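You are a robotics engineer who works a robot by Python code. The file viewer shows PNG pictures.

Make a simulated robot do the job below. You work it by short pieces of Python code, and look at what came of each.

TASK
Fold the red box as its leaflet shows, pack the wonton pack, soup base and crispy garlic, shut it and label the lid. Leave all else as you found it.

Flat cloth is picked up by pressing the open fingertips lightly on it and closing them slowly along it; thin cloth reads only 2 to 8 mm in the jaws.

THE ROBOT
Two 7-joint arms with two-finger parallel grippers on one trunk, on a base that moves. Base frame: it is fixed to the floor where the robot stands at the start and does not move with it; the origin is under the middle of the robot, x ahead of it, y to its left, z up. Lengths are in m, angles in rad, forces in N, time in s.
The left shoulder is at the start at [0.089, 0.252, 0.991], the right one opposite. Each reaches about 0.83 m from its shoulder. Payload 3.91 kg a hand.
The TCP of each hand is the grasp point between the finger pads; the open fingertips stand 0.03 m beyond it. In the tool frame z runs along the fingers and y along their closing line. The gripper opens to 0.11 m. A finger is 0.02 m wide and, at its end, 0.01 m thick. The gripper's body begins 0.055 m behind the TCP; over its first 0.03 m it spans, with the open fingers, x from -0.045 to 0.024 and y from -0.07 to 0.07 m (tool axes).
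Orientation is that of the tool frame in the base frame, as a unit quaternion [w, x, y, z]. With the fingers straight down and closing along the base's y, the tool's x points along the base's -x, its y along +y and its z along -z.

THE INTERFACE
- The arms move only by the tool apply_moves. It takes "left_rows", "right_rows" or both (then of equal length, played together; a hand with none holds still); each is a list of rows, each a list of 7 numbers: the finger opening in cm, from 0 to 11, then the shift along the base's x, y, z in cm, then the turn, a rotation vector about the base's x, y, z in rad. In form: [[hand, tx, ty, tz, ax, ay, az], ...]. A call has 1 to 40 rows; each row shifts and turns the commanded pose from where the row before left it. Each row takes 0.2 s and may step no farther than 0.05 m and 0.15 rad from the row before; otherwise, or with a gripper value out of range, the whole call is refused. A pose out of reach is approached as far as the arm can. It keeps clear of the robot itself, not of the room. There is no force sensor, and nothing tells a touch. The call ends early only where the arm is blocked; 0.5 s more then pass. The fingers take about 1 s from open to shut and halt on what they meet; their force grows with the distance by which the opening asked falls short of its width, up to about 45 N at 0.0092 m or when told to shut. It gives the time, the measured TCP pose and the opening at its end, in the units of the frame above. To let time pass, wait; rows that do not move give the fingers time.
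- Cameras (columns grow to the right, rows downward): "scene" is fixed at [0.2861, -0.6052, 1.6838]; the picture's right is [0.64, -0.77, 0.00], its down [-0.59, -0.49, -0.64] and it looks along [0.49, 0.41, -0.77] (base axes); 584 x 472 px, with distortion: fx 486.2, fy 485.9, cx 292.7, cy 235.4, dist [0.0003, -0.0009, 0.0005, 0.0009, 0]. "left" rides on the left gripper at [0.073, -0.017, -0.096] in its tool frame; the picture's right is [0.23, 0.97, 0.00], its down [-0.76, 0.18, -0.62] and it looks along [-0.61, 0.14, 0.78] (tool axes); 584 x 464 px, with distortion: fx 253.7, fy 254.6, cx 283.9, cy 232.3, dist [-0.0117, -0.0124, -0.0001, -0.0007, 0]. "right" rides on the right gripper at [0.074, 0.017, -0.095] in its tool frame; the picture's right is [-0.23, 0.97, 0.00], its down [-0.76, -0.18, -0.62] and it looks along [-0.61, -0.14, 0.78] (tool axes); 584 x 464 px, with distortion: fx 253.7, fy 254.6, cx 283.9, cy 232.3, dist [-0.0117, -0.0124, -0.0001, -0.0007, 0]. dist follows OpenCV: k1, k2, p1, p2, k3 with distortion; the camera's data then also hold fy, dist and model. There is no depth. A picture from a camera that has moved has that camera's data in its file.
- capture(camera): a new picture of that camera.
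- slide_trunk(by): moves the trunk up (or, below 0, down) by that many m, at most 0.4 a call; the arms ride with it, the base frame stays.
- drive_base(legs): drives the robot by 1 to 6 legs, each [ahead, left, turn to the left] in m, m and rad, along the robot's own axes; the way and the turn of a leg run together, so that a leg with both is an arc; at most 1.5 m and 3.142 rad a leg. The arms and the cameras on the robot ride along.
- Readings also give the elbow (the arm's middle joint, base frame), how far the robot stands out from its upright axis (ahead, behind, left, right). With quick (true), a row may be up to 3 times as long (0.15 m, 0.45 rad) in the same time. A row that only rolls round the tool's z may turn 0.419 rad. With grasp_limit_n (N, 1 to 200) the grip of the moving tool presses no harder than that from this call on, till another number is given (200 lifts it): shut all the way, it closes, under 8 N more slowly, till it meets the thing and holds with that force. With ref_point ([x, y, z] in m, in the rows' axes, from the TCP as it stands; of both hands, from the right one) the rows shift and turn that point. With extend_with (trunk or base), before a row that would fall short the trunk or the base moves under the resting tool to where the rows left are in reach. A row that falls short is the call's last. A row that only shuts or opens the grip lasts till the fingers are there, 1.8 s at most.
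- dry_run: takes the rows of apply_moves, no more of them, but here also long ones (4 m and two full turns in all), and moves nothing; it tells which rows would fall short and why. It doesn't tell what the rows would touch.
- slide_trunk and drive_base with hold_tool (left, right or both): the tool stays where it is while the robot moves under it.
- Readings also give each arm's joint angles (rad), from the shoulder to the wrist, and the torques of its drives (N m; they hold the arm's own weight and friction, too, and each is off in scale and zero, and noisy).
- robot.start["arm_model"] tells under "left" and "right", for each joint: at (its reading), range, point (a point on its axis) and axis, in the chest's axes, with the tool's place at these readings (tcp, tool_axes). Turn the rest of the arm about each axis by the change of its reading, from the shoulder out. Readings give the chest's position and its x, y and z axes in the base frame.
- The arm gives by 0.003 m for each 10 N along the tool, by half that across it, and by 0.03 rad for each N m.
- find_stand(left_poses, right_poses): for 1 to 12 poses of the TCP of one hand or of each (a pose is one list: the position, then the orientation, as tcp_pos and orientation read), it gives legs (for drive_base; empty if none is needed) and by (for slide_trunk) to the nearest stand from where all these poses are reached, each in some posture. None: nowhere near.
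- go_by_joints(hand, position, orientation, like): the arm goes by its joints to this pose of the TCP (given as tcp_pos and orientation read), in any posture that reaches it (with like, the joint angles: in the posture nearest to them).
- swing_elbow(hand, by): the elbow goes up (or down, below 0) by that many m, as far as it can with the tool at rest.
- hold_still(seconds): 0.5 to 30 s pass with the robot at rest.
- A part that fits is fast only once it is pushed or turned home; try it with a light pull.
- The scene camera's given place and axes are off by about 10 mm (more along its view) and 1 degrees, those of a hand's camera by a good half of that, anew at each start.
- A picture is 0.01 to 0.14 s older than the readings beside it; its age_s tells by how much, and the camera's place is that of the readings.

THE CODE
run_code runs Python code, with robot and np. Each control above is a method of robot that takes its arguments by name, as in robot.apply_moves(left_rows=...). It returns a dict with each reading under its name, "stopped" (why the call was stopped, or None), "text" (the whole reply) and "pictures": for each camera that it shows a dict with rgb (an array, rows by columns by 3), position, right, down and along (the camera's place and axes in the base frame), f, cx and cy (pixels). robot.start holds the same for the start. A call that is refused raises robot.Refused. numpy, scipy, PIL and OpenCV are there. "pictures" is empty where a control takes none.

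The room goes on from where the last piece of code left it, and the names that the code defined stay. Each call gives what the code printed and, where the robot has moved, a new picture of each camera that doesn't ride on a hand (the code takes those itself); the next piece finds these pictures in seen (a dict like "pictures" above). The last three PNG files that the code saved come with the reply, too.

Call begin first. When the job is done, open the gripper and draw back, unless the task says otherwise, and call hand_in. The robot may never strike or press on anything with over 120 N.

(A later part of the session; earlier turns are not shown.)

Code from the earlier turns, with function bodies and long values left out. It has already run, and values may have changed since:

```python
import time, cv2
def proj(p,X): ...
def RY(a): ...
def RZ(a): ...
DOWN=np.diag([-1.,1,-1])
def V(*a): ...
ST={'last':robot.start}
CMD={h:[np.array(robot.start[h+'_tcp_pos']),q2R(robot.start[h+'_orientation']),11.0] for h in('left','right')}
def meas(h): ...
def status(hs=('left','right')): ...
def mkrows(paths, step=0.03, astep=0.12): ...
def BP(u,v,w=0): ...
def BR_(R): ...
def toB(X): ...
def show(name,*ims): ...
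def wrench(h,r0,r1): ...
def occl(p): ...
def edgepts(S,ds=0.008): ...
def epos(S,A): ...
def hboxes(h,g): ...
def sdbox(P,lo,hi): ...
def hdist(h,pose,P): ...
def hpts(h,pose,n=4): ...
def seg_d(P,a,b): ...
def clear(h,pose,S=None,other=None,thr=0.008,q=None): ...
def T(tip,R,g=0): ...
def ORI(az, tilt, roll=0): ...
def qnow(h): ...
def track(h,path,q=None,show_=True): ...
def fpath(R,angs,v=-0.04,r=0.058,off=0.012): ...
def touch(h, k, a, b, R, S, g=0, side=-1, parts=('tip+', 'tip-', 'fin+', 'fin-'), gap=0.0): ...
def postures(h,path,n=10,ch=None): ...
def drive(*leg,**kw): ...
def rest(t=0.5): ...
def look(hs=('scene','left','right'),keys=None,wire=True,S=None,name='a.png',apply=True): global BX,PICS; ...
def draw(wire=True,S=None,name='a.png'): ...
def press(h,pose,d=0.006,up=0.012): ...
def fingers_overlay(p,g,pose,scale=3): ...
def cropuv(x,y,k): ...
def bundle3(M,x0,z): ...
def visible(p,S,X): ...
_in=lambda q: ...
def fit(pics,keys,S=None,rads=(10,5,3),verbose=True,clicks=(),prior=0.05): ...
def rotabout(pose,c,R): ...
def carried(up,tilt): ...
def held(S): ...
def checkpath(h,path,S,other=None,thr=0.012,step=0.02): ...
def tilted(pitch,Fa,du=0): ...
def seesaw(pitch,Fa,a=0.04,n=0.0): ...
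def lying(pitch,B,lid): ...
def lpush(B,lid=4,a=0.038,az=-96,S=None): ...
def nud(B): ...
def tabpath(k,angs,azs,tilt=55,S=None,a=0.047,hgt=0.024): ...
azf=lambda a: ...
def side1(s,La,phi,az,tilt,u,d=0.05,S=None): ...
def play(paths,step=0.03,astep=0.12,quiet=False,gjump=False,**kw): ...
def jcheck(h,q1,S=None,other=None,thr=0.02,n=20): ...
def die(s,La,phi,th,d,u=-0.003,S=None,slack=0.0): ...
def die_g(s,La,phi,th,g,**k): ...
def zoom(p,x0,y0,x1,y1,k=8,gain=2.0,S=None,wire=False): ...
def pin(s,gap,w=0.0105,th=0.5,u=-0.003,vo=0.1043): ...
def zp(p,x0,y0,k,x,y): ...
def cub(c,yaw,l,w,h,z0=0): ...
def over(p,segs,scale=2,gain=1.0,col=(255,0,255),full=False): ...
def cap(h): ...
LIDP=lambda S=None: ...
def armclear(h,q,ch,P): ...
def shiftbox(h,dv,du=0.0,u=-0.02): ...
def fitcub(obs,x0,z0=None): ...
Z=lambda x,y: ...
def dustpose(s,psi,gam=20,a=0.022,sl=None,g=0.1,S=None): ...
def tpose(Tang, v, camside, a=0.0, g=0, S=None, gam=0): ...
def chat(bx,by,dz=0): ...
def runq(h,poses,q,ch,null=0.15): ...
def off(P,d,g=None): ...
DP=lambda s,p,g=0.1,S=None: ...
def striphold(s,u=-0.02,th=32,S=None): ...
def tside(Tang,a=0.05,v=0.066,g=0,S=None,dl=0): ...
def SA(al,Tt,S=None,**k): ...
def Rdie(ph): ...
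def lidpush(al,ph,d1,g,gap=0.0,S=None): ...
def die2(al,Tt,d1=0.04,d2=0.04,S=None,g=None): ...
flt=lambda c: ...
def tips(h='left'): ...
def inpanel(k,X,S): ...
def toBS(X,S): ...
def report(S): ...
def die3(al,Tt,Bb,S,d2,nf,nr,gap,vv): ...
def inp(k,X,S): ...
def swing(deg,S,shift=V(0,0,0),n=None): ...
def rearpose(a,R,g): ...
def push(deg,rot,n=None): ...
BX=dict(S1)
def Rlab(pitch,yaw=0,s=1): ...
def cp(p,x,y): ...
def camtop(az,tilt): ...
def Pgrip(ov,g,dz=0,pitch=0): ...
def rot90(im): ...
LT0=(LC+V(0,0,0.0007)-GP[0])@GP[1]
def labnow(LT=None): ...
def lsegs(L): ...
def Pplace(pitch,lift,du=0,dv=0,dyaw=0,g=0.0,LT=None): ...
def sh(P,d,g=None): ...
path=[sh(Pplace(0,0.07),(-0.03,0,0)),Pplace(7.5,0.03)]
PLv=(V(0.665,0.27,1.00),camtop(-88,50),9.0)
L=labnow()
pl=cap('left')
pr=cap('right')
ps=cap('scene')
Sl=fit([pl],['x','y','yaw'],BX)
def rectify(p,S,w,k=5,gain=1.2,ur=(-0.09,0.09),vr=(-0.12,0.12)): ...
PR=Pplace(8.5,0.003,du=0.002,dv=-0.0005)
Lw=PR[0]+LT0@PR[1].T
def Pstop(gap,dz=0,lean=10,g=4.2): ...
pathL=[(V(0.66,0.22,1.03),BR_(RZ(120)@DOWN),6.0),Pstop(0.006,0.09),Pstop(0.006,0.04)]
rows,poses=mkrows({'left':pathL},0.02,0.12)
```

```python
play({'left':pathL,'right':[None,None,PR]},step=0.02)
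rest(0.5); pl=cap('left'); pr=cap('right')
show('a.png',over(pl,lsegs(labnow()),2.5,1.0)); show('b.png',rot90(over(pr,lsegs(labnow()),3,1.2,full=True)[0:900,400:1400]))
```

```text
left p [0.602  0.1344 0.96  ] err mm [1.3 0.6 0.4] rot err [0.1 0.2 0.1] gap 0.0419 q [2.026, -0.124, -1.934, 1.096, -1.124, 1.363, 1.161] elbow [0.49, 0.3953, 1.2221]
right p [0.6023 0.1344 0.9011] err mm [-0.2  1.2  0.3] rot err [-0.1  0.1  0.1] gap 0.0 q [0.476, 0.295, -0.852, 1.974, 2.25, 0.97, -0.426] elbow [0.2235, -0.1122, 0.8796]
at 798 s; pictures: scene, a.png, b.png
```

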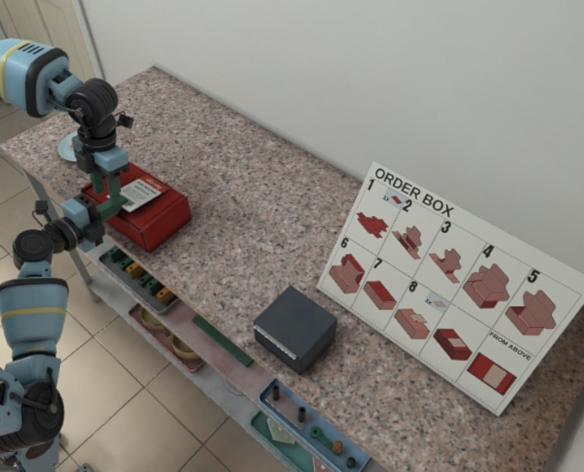

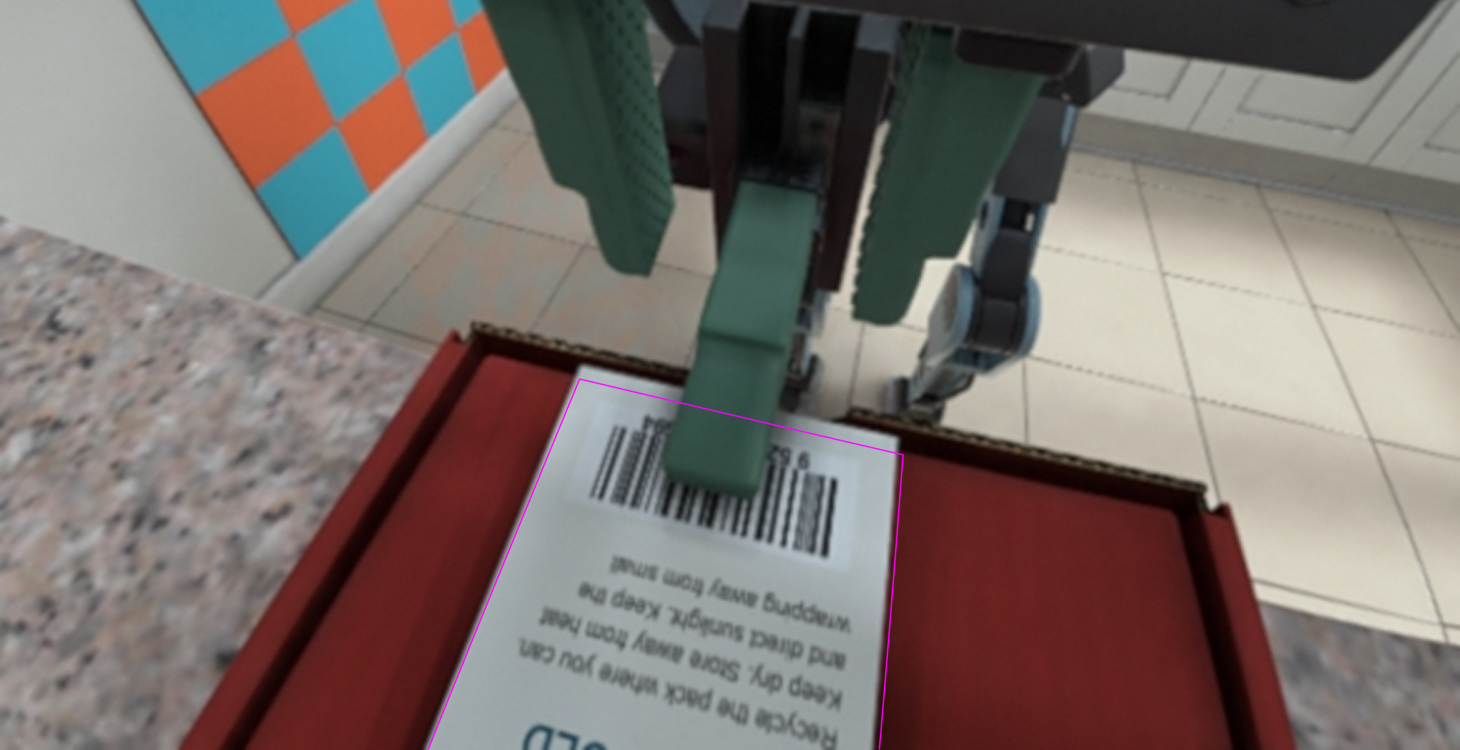

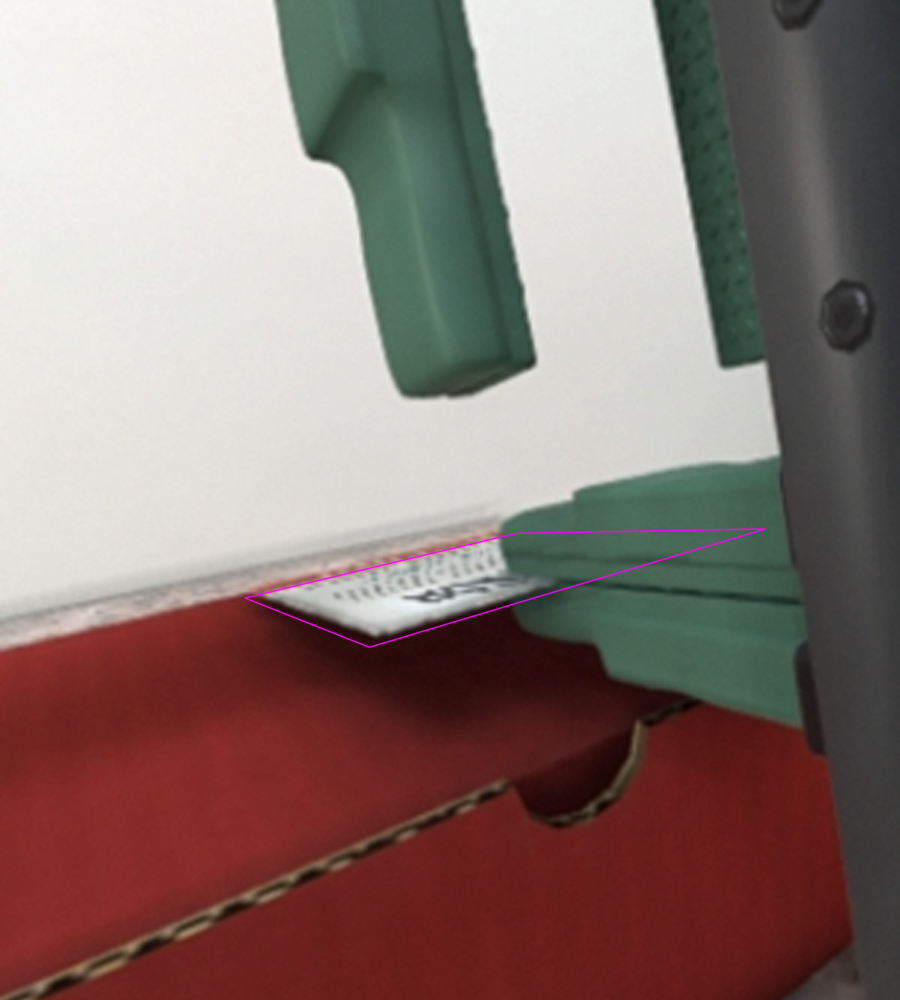

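```python
print(clear('left',Pstop(0.011,-0.004),BX,PR,thr=0.009))
play({'left':[Pstop(0.011,0.025),Pstop(0.011,-0.004)]},step=0.006)
rest(0.5); pl=cap('left'); pr=cap('right')
def fsegs(h):
    p,R=meas(h); g=ST['last'][h+'_finger_gap']; out=[]
    for s in (1,-1):
        Q=[p+R@V(x,s*(g/2+y),0.03) for x,y in [(0.01,0),(-0.01,0),(-0.01,0.01),(0.01,0.01)]]
        out+=[(Q[i],Q[(i+1)%4]) for i in range(4)]+[(q,q-0.02*R[:,2]) for q in Q]
    return out
show('a.png',over(pl,lsegs(labnow())+fsegs('left'),5,1.3)[200:1100,900:2200]); show('b.png',rot90(over(pr,lsegs(labnow())+fsegs('left'),5,1.2,full=True)[400:1400,900:1700]))
```

```text
{'tip+/F': 6.7, 'tip-/F': 6.7, 'tip+/lid': 8.5, 'tip-/lid': 8.5, 'tip+/T': 8.5, 'tip-/T': 8.5, 'tip+/O.tip+': 10.3, 'tip-/O.tip+': 11.7, 'fin+/O.tip+': 11.2, 'fin-/O.tip+': 12.5, 'tip+/O.tip-': 10.3, 'tip-/O.tip-': 11.7, 'tip+/O.fin+': 9.3, 'tip-/O.fin+': 10.7, 'fin+/O.fin+': 9.3, 'fin-/O.fin+': 10.7, 'tip+/O.fin-': 9.3, 'tip-/O.fin-': 10.7}
left p [0.5963 0.1347 0.9183] err mm [0.6 1.  1.8] rot err [0.1 0.2 0.1] gap 0.0419 q [1.955, -0.138, -1.972, 1.084, -1.164, 1.304, 1.162] elbow [0.491, 0.3933, 1.2006]
at 800 s; pictures: scene, a.png, b.png
```

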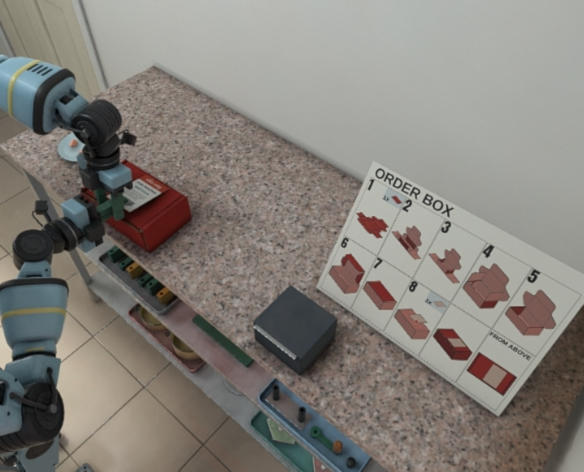

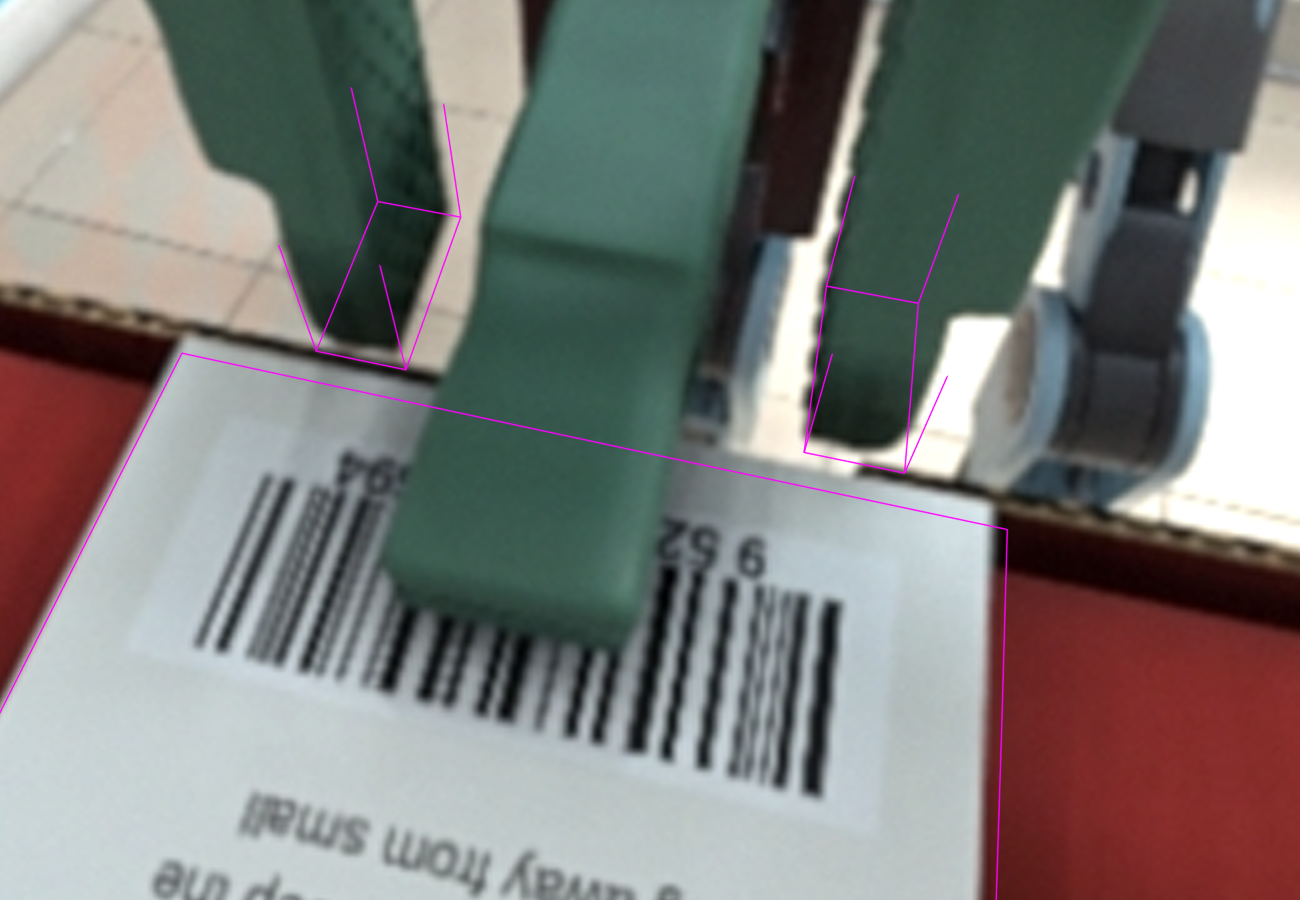

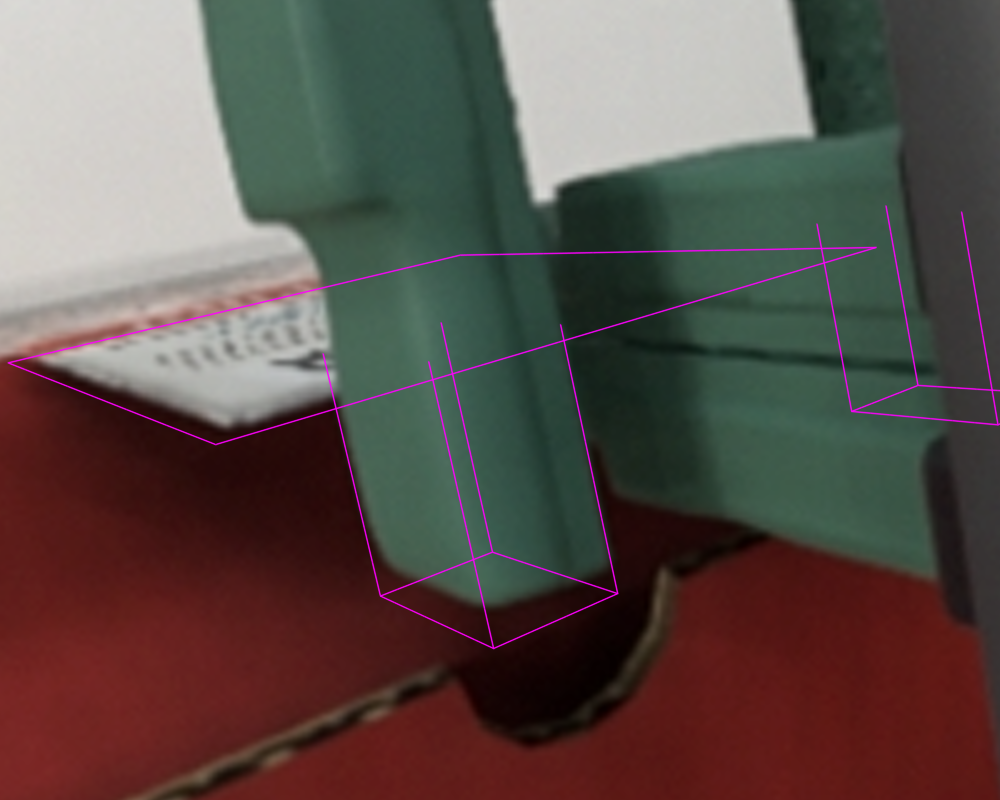

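```python
play({'left':[Pstop(0.0025,-0.006)],'right':[sh(PR,(0,-0.0005,-0.0012))]},step=0.003)
rest(0.5); pl=cap('left'); i1=over(pl,[],5,1.3)[300:1000,900:2200]
play({'right':[sh(PR,(0,-0.0005,-0.0012),0.55)]},step=0.003)
rest(1.0); status(); pl=cap('left'); pr=cap('right')
show('a.png',i1,over(pl,[],5,1.3)[300:1000,900:2200]); show('b.png',rot90(over(pr,[],5,1.2,full=True)[300:1400,900:1700]))
```

```text
left p [0.6053 0.1339 0.9143] err mm [ 1.2 -0.1  1.3] rot err [0.1 0.2 0.1] gap 0.0419 q [1.937, -0.154, -1.972, 1.026, -1.164, 1.314, 1.127] elbow [0.4911, 0.387, 1.1935]
right p [0.6024 0.1331 0.8984] err mm [-0.1  0.4 -1.2] rot err [-0.1  0.1  0.1] gap 0.0 q [0.476, 0.295, -0.852, 1.97, 2.246, 0.967, -0.424] elbow [0.2235, -0.1122, 0.8796]
right p [0.6024 0.1331 0.8985] err mm [-0.1  0.4 -1.1] rot err [-0.1  0.1  0.1] gap 0.006 q [0.476, 0.295, -0.852, 1.97, 2.246, 0.967, -0.424] elbow [0.2235, -0.1122, 0.8796]
left p [0.6052 0.1339 0.9145] err mm [ 1.1 -0.1  1.5] rot err [0.1 0.2 0.1] gap 0.0419 q [1.939, -0.152, -1.972, 1.026, -1.164, 1.314, 1.127] elbow [0.4911, 0.387, 1.1935]
right p [0.6024 0.1331 0.8985] err mm [-0.1  0.4 -1.1] rot err [-0.1  0.1  0.1] gap 0.006 q [0.476, 0.295, -0.852, 1.97, 2.246, 0.967, -0.424] elbow [0.2235, -0.1122, 0.8796]
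at 803 s; pictures: scene, a.png, b.png
```

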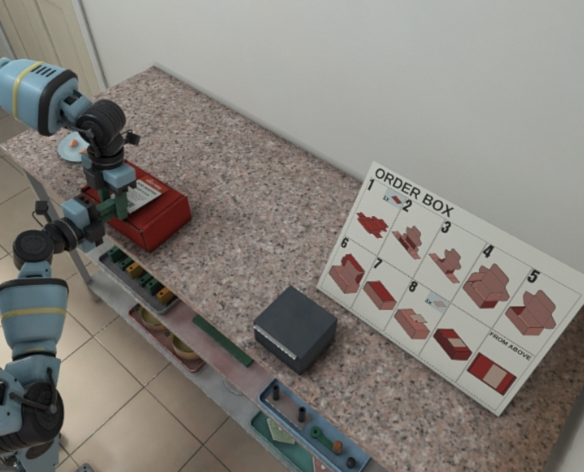

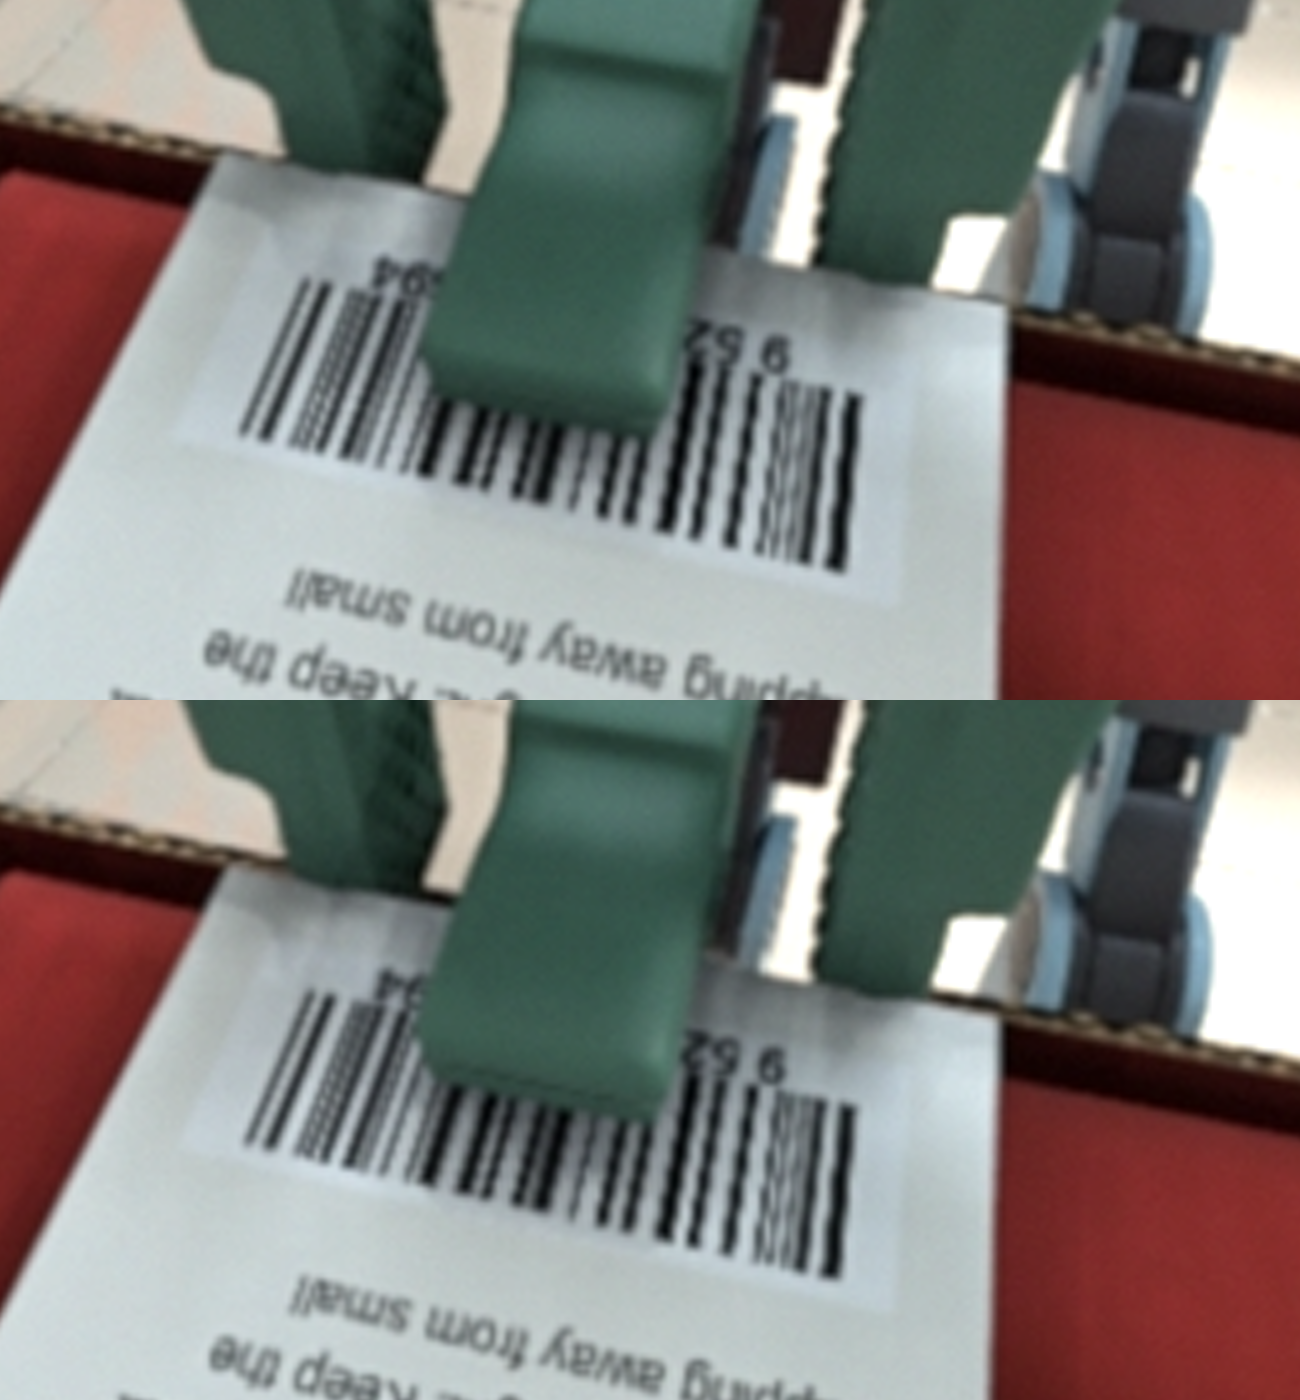

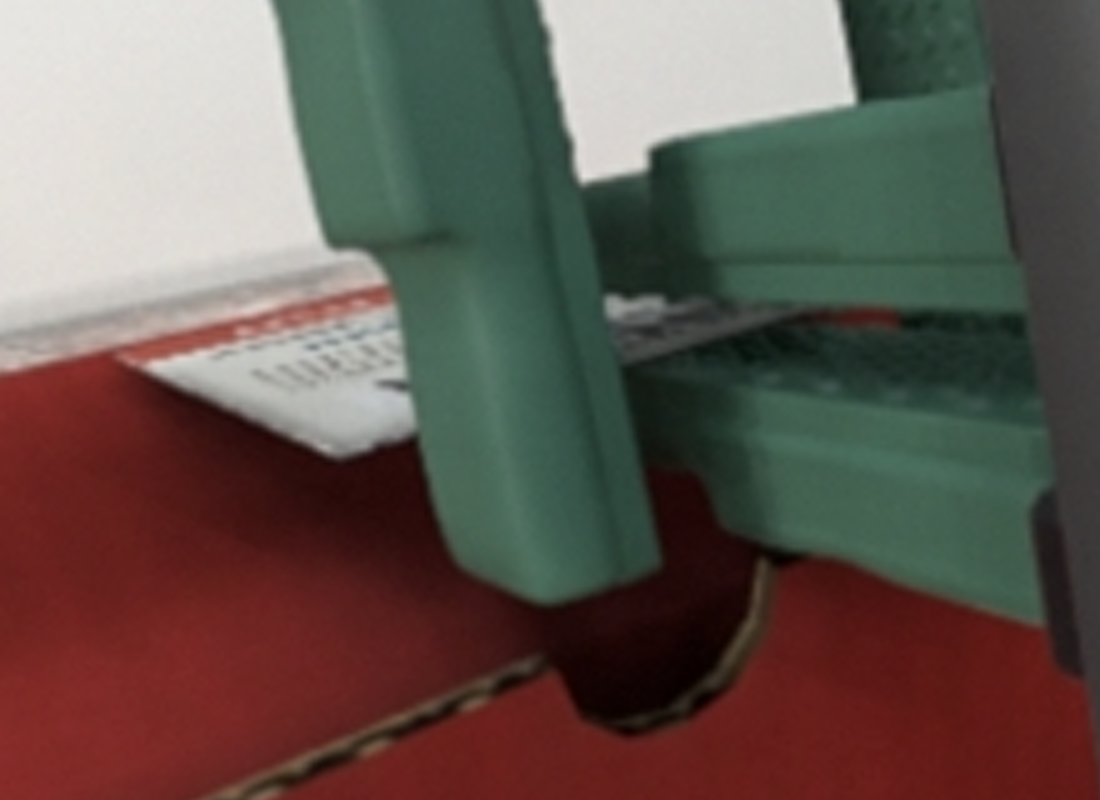

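```python
P0=tuple(CMD['right'])
play({'right':[sh(P0,-0.012*P0[1][:,2])]},step=0.003)
rest(0.3); i1=over(cap('left'),[],5,1.3)[300:1000,900:2200]
play({'right':[sh(P0,-0.03*P0[1][:,2])]},step=0.003)
rest(1.0); pl=cap('left'); pr=cap('right')
show('a.png',i1,over(pl,[],5,1.3)[300:1000,900:2200]); show('b.png',rot90(over(pr,[],5,1.2,full=True)[300:1400,900:1700]))
```

```text
right p [0.5911 0.1318 0.9001] err mm [ 0.5 -0.5 -1.2] rot err [-0.1  0.1  0.1] gap 0.006 q [0.45, 0.304, -0.859, 2.007, 2.232, 0.981, -0.429] elbow [0.2186, -0.1153, 0.879]
Traceback (most recent call last):
  File "code202", line 4, in <module>
    rest(0.3); i1=over(cap('left'),[],5,1.3)[300:1000,900:2200]
    ~~~~^^^^^
  File "code30", line 3, in rest
    r=robot.hold_still(seconds=t); ST['last']=r; return r
Refused: 0.3 is not a number from 0.5 to 30
at 804 s; pictures: scene
```

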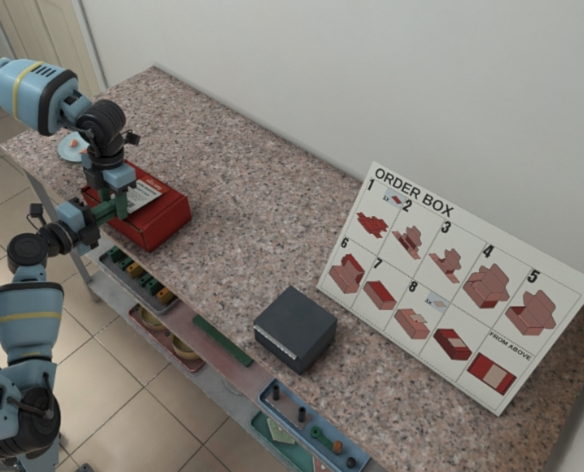

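```python
rest(0.5); pl=cap('left'); pr=cap('right')
show('a.png',over(pl,[],5,1.3)[300:1000,900:2200]); show('b.png',rot90(over(pr,[],5,1.2,full=True)[300:1400,900:1700]))
```

```text
at 805 s; pictures: scene, a.png, b.png
```

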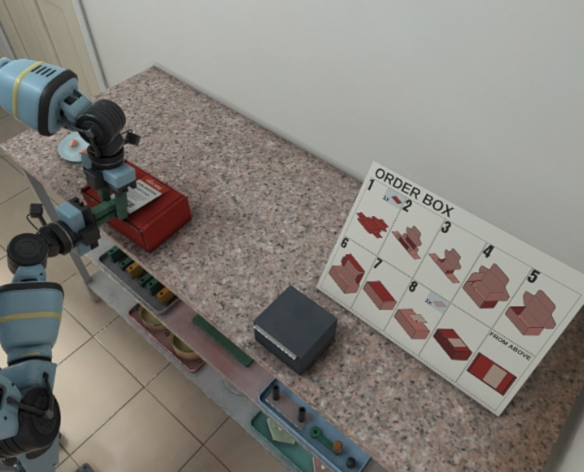

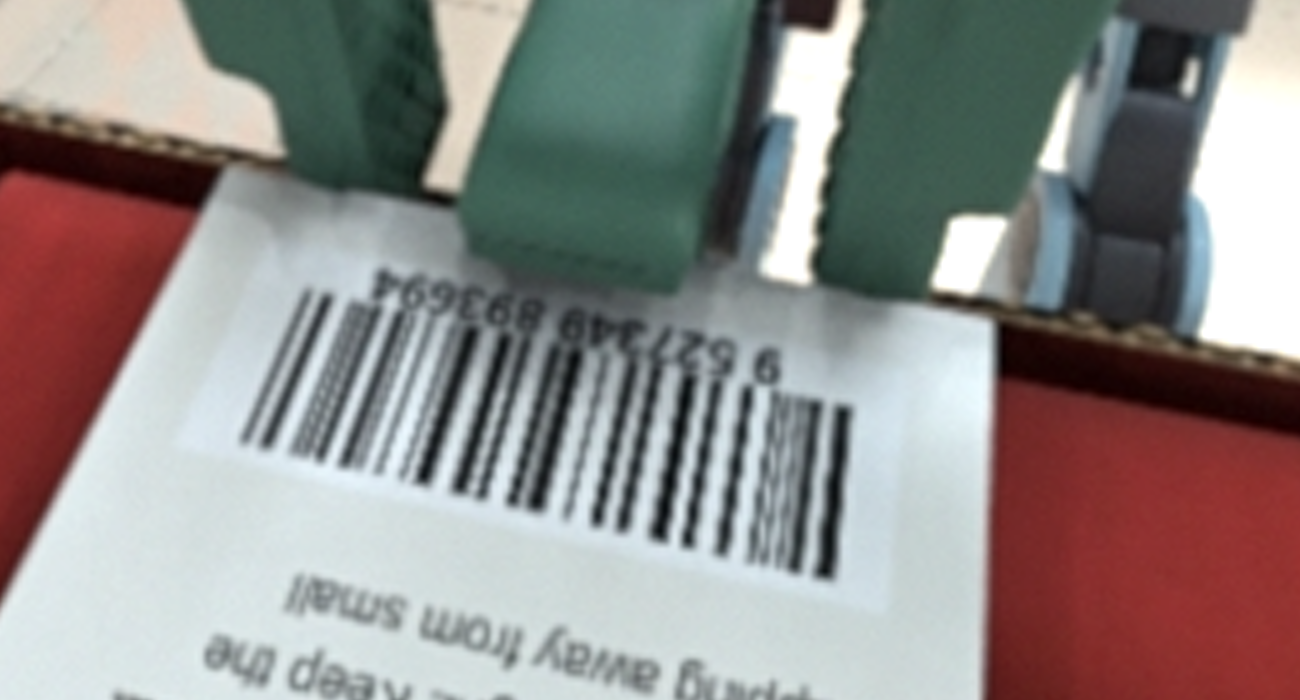

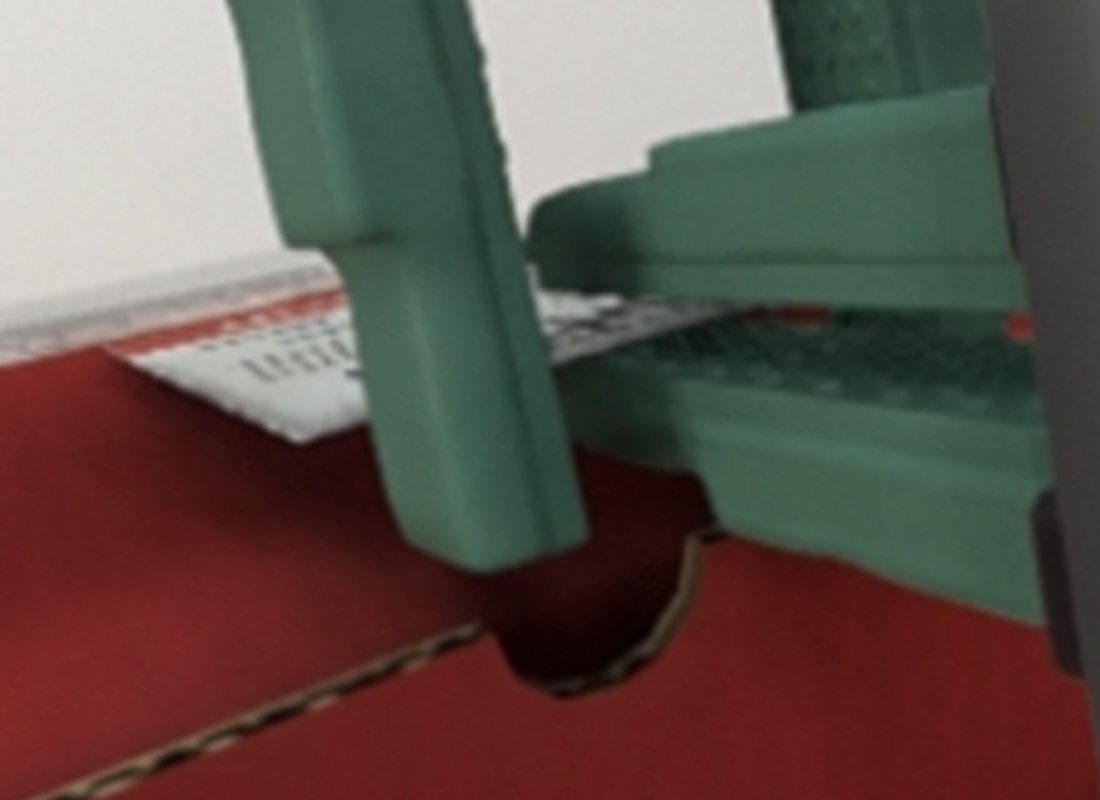

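```python
play({'right':[sh(P0,-0.032*P0[1][:,2])]},step=0.003)
rest(1.0); pl=cap('left'); pr=cap('right')
show('a.png',over(pl,[],5,1.3)[300:1000,900:2200]); show('b.png',rot90(over(pr,[],5,1.2,full=True)[300:1400,900:1700]))
```

```text
right p [0.5713 0.1319 0.9038] err mm [ 0.4  0.4 -0.5] rot err [-0.1  0.1  0.1] gap 0.006 q [0.407, 0.318, -0.873, 2.059, 2.203, 1.002, -0.435] elbow [0.2003, -0.1183, 0.8782]
at 807 s; pictures: scene, a.png, b.png
```

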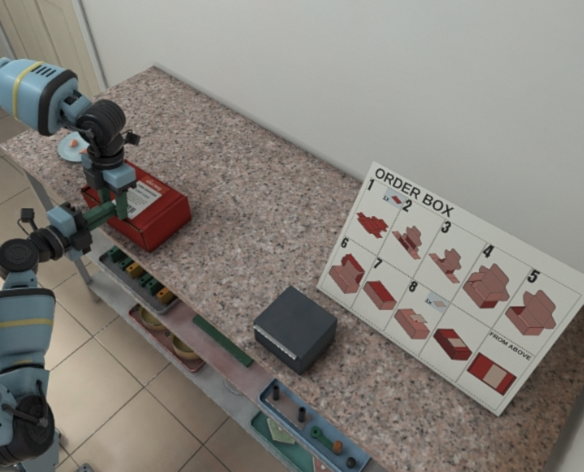

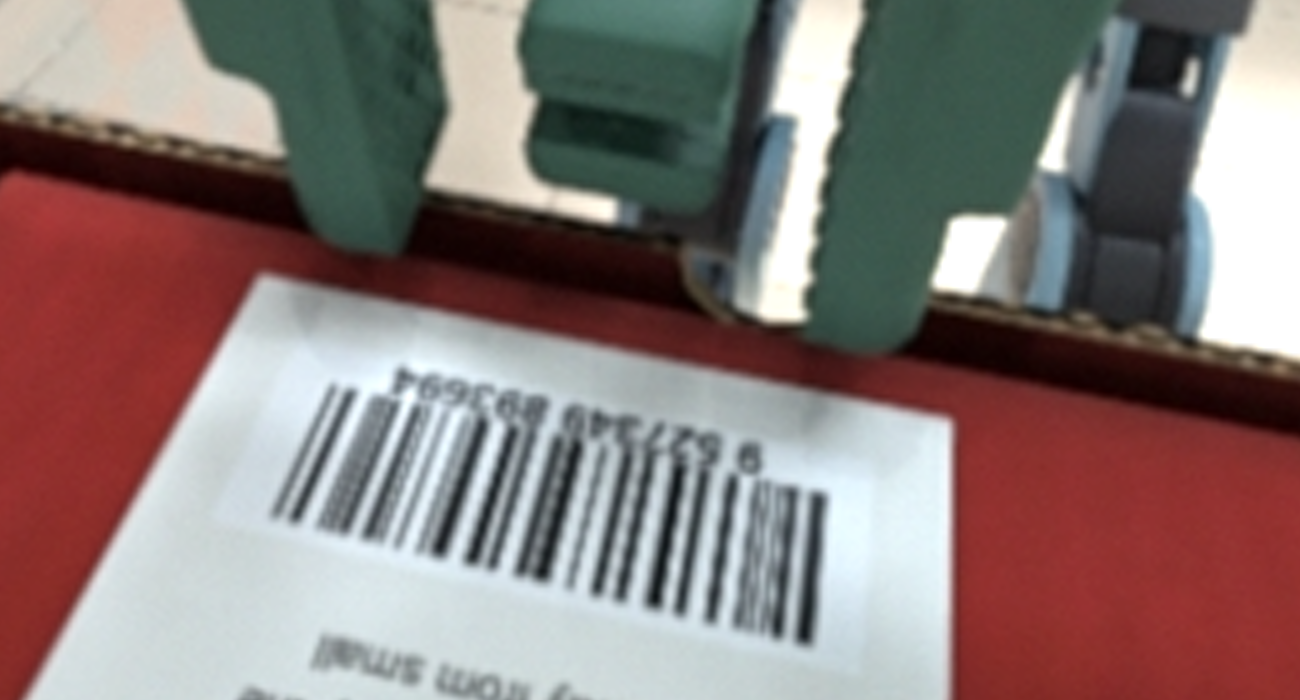

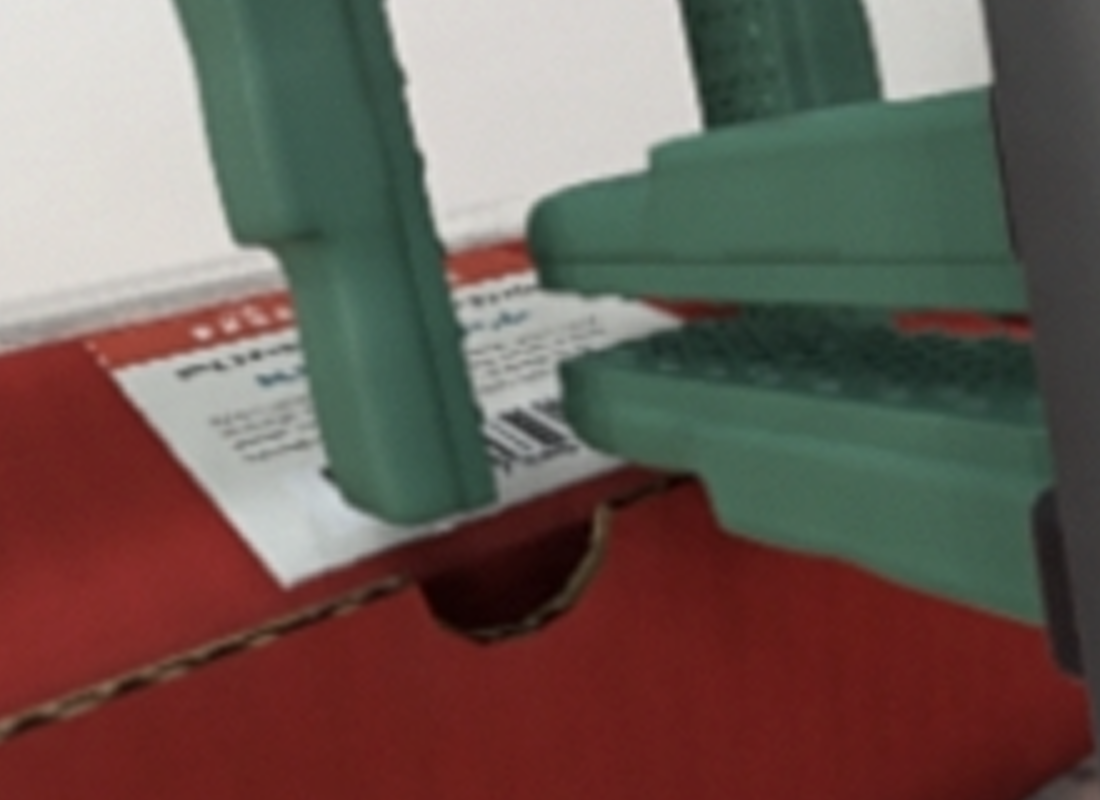

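```python
PLtop=(V(0.675,0.15,1.0),BR_(RY(-12)@RZ(180)@DOWN),10.5)
play({'right':[sh(P0,(-0.07,0,0.015)),sh(P0,(-0.10,-0.02,0.03))],'left':[sh(Pstop(0.0025,-0.006),(0,0,0.03)),sh(Pstop(0.0025,-0.006),(0.02,0,0.06))]},step=0.015)
PLv2=(V(0.665,0.235,0.975),camtop(-88,45),10.5)
play({'left':[(V(0.66,0.2,1.01),BR_(RZ(120)@DOWN),8.0),PLv2]},step=0.025)
rest(0.5); pl=cap('left'); ps=cap('scene'); pr=cap('right')
Sl=fit([pl],['x','y','yaw'],BX); Ss=fit([ps],['x','y','yaw'],BX)
show('a.png',rectify(pl,Sl,0.0775,4),rectify(ps,Ss,0.0775,4))
show('b.png',rot90(over(pr,[],4,1.2,full=True)[0:1100,500:1500]))
```

```text
right p [0.5024 0.1134 0.9293] err mm [-0.1  0.7 -0.3] rot err [-0.1  0.1  0.1] gap 0.006 q [0.265, 0.412, -0.916, 2.302, 2.135, 1.091, -0.482] elbow [0.1554, -0.1486, 0.8841]
left p [0.6239 0.1339 0.9747] err mm [-0.2 -0.1  1.7] rot err [0.1 0.2 0.1] gap 0.0419 q [2.025, -0.157, -1.909, 0.962, -1.115, 1.428, 1.08] elbow [0.4873, 0.3842, 1.219]
left p [0.6651 0.2349 0.9753] err mm [ 0.1 -0.1  0.3] rot err [-0.  -0.2  0.1] gap 0.1049 q [1.737, 0.52, -1.56, 1.485, -1.199, 0.846, -0.784] elbow [0.4627, 0.6068, 1.144]
n 109 med px 0.15 x=0.6674 y=0.1602 yaw=2.3(0.1)
n 270 med px 0.29 x=0.6678 y=0.1554 yaw=2.3(0.2)
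at 813 s; pictures: scene, a.png, b.png
```

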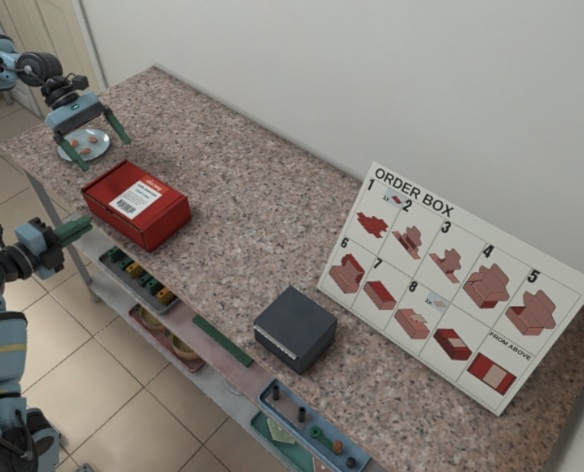

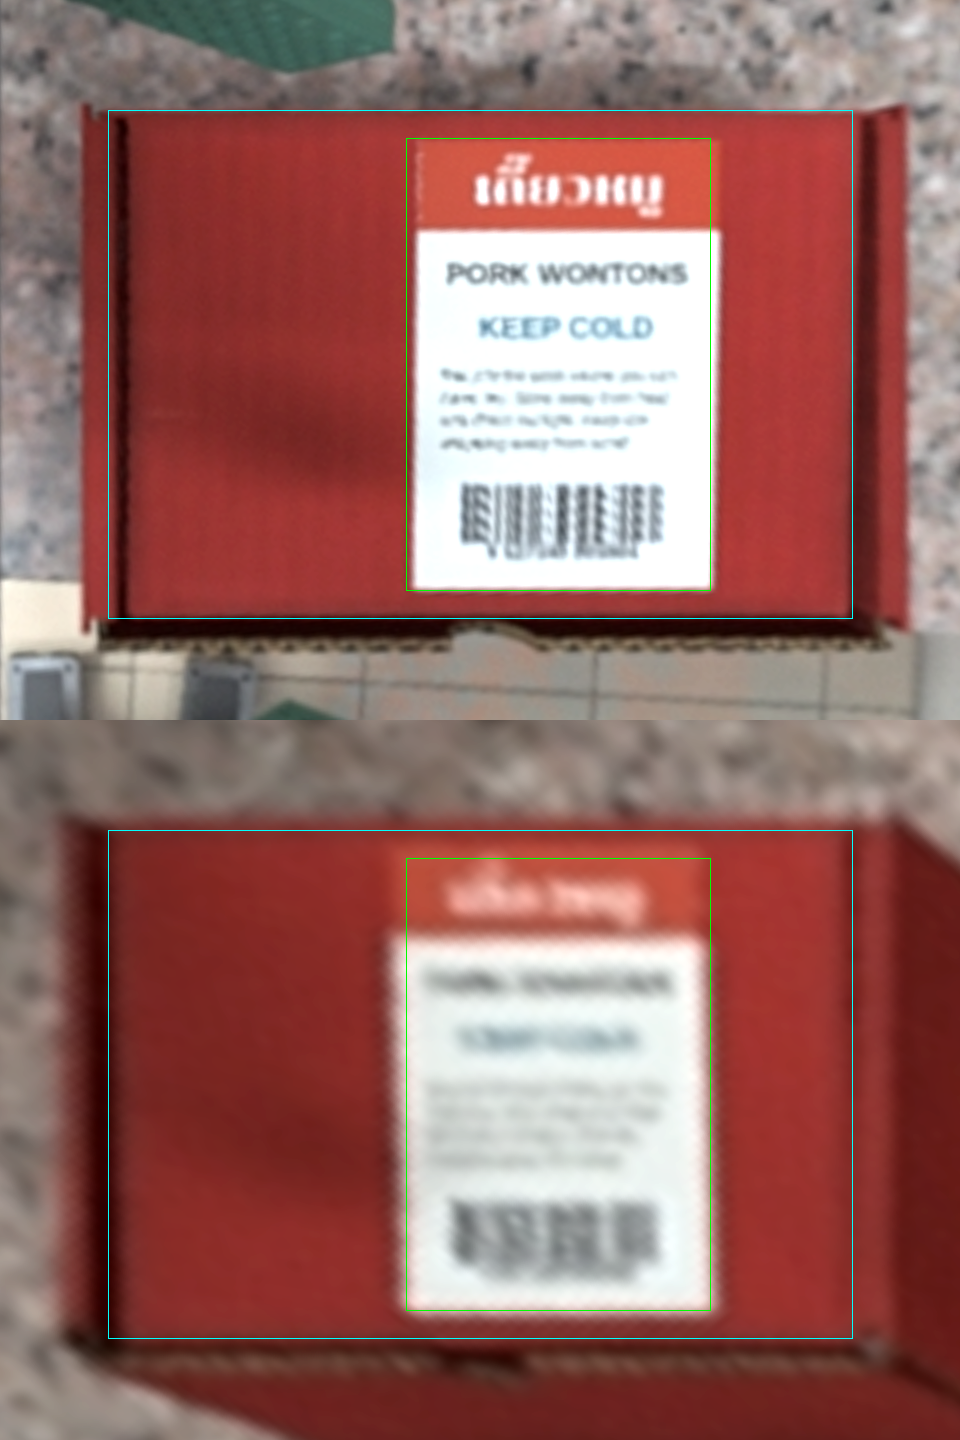

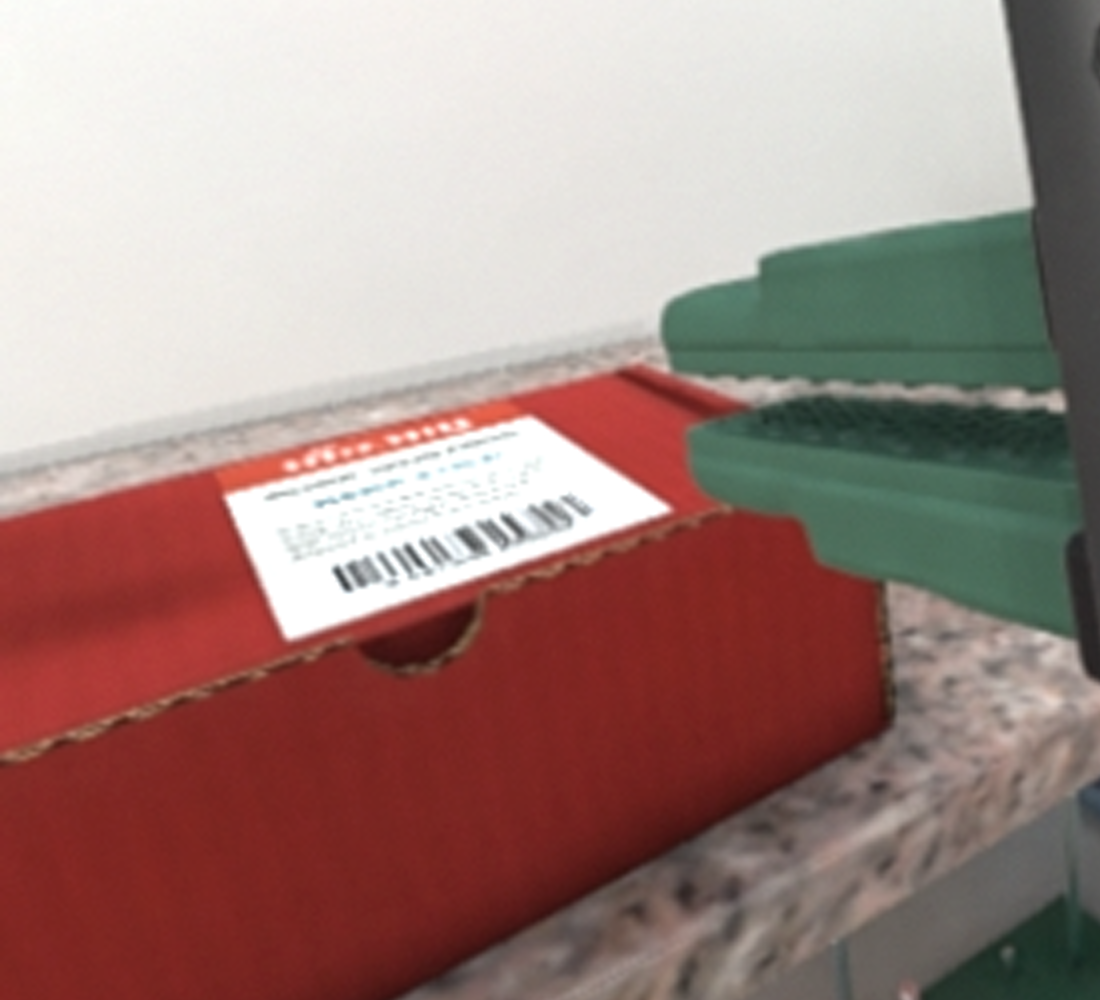

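```python
PRa=(V(0.49,0.0,0.95),Rlab(10,35),4.0)
track('right',[PRa]); print(clear('right',PRa,BX,thr=0.03))
play({'right':[PRa],'left':[(V(0.62,0.22,1.0),Rdie(0),0.0)]},step=0.025)
drive(0.06,-0.04,0)
status()
def Ppress(u,v,dz=0,g=0): return T(BP(u,v,0.0785+dz),Rdie(0),g)
track('left',[Ppress(0.04,-0.02,0.03),Ppress(0.04,-0.04,-0.005),Ppress(-0.04,-0.04,-0.005)])
for u,v in [(0.04,-0.04),(-0.04,-0.04)]: print(clear('left',Ppress(u,v,0.004),BX,CMD['right'],thr=0.002))
```

```text
right track: min margin 0.06 err 0.0001 [ 0.18  1.26 -0.64  2.42  2.2   0.41  0.19]
{}
right p [0.491  0.0004 0.9486] err mm [ 1.   0.4 -1.4] rot err [ 0.1  0.2 -0.2] gap 0.0398 q [0.091, 1.206, -0.518, 2.416, 2.313, 0.36, 0.063] elbow [0.1527, -0.3407, 1.062]
left p [0.6228 0.2196 1.0005] err mm [ 2.8 -0.4  0.5] rot err [ 0.1 -0.1 -0.1] gap 0.0 q [2.108, 0.171, -1.852, 1.452, -1.353, 1.351, -0.3] elbow [0.495, 0.4934, 1.2516]
None [0.18, 0.1756, -0.008] [0.2068, 0.1752, 1.2041]
left p [0.6824 0.1813 0.9994] err mm [0. 0. 0.] rot err [0. 0. 0.] gap 0.0 q [2.108, 0.173, -1.852, 1.452, -1.353, 1.351, -0.3] elbow [0.5565, 0.4553, 1.2486]
right p [ 0.5507 -0.04    0.9473] err mm [0. 0. 0.] rot err [0. 0. 0.] gap 0.0398 q [0.093, 1.204, -0.52, 2.416, 2.313, 0.363, 0.059] elbow [0.2138, -0.3824, 1.0597]
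left track: min margin 0.34 err 0.0000 [ 1.83  0.03 -1.78  1.45 -1.63  1.35 -0.1 ]
{}
{}
at 817 s; pictures: scene
```

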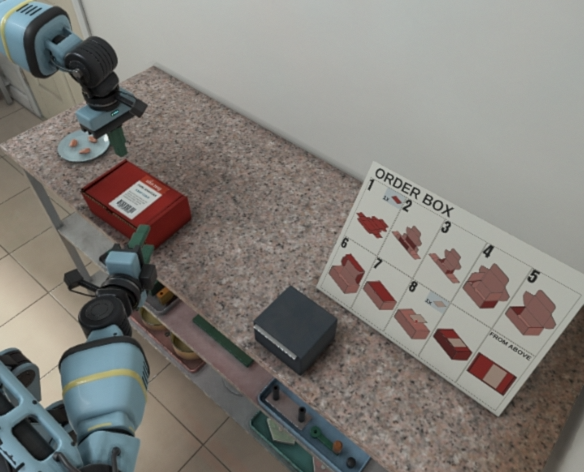

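```python
def dab(u,v,steps=(0.0,-0.002,-0.004,-0.006,-0.008),fmax=8,hold=1.0,pic=False):
    play({'left':[Ppress(u,v,0.014)]},step=0.015,quiet=True)
    play({'left':[Ppress(u,v,0.005)]},step=0.004,quiet=True); r0=rest(0.5); e0=meas('left')[0][2]-CMD['left'][0][2]
    for d in steps:
        if not play({'left':[Ppress(u,v,d)]},step=0.002,quiet=True): break
        r=rest(0.5); F=wrench('left',r0,r); e=meas('left')[0][2]-CMD['left'][0][2]
        print('u %.3f v %.3f d %.4f tip w %.4f err %.1f F'%(u,v,d,toB(meas('left')[0]+0.03*meas('left')[1][:,2])[2],(e-e0)*1000),np.round(F,1))
        if abs(F[2])>fmax or e-e0>0.0035: break
    rest(hold); p=cap('right') if pic else None
    play({'left':[Ppress(u,v,0.014)]},step=0.004,quiet=True); return p
pb=cap('right')
pp=dab(-0.001,-0.0195,pic=True)
rest(0.5); pa=cap('right')
show('a.png',*[rot90(over(p,[],3,1.2,full=True)[0:1000,250:800]) for p in (pb,pp,pa)])
```

```text
u -0.001 v -0.019 d 0.0000 tip w 0.0804 err -0.7 F [-0.4  0.8  1.3]
u -0.001 v -0.019 d -0.0020 tip w 0.0774 err -1.7 F [-0.4  0.1  0.2]
u -0.001 v -0.019 d -0.0040 tip w 0.0771 err 0.0 F [ 0.1 -0.3 -3.4]
u -0.001 v -0.019 d -0.0060 tip w 0.0770 err 1.9 F [ 0.7 -4.2 -8.5]
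at 827 s; pictures: scene, a.png
```

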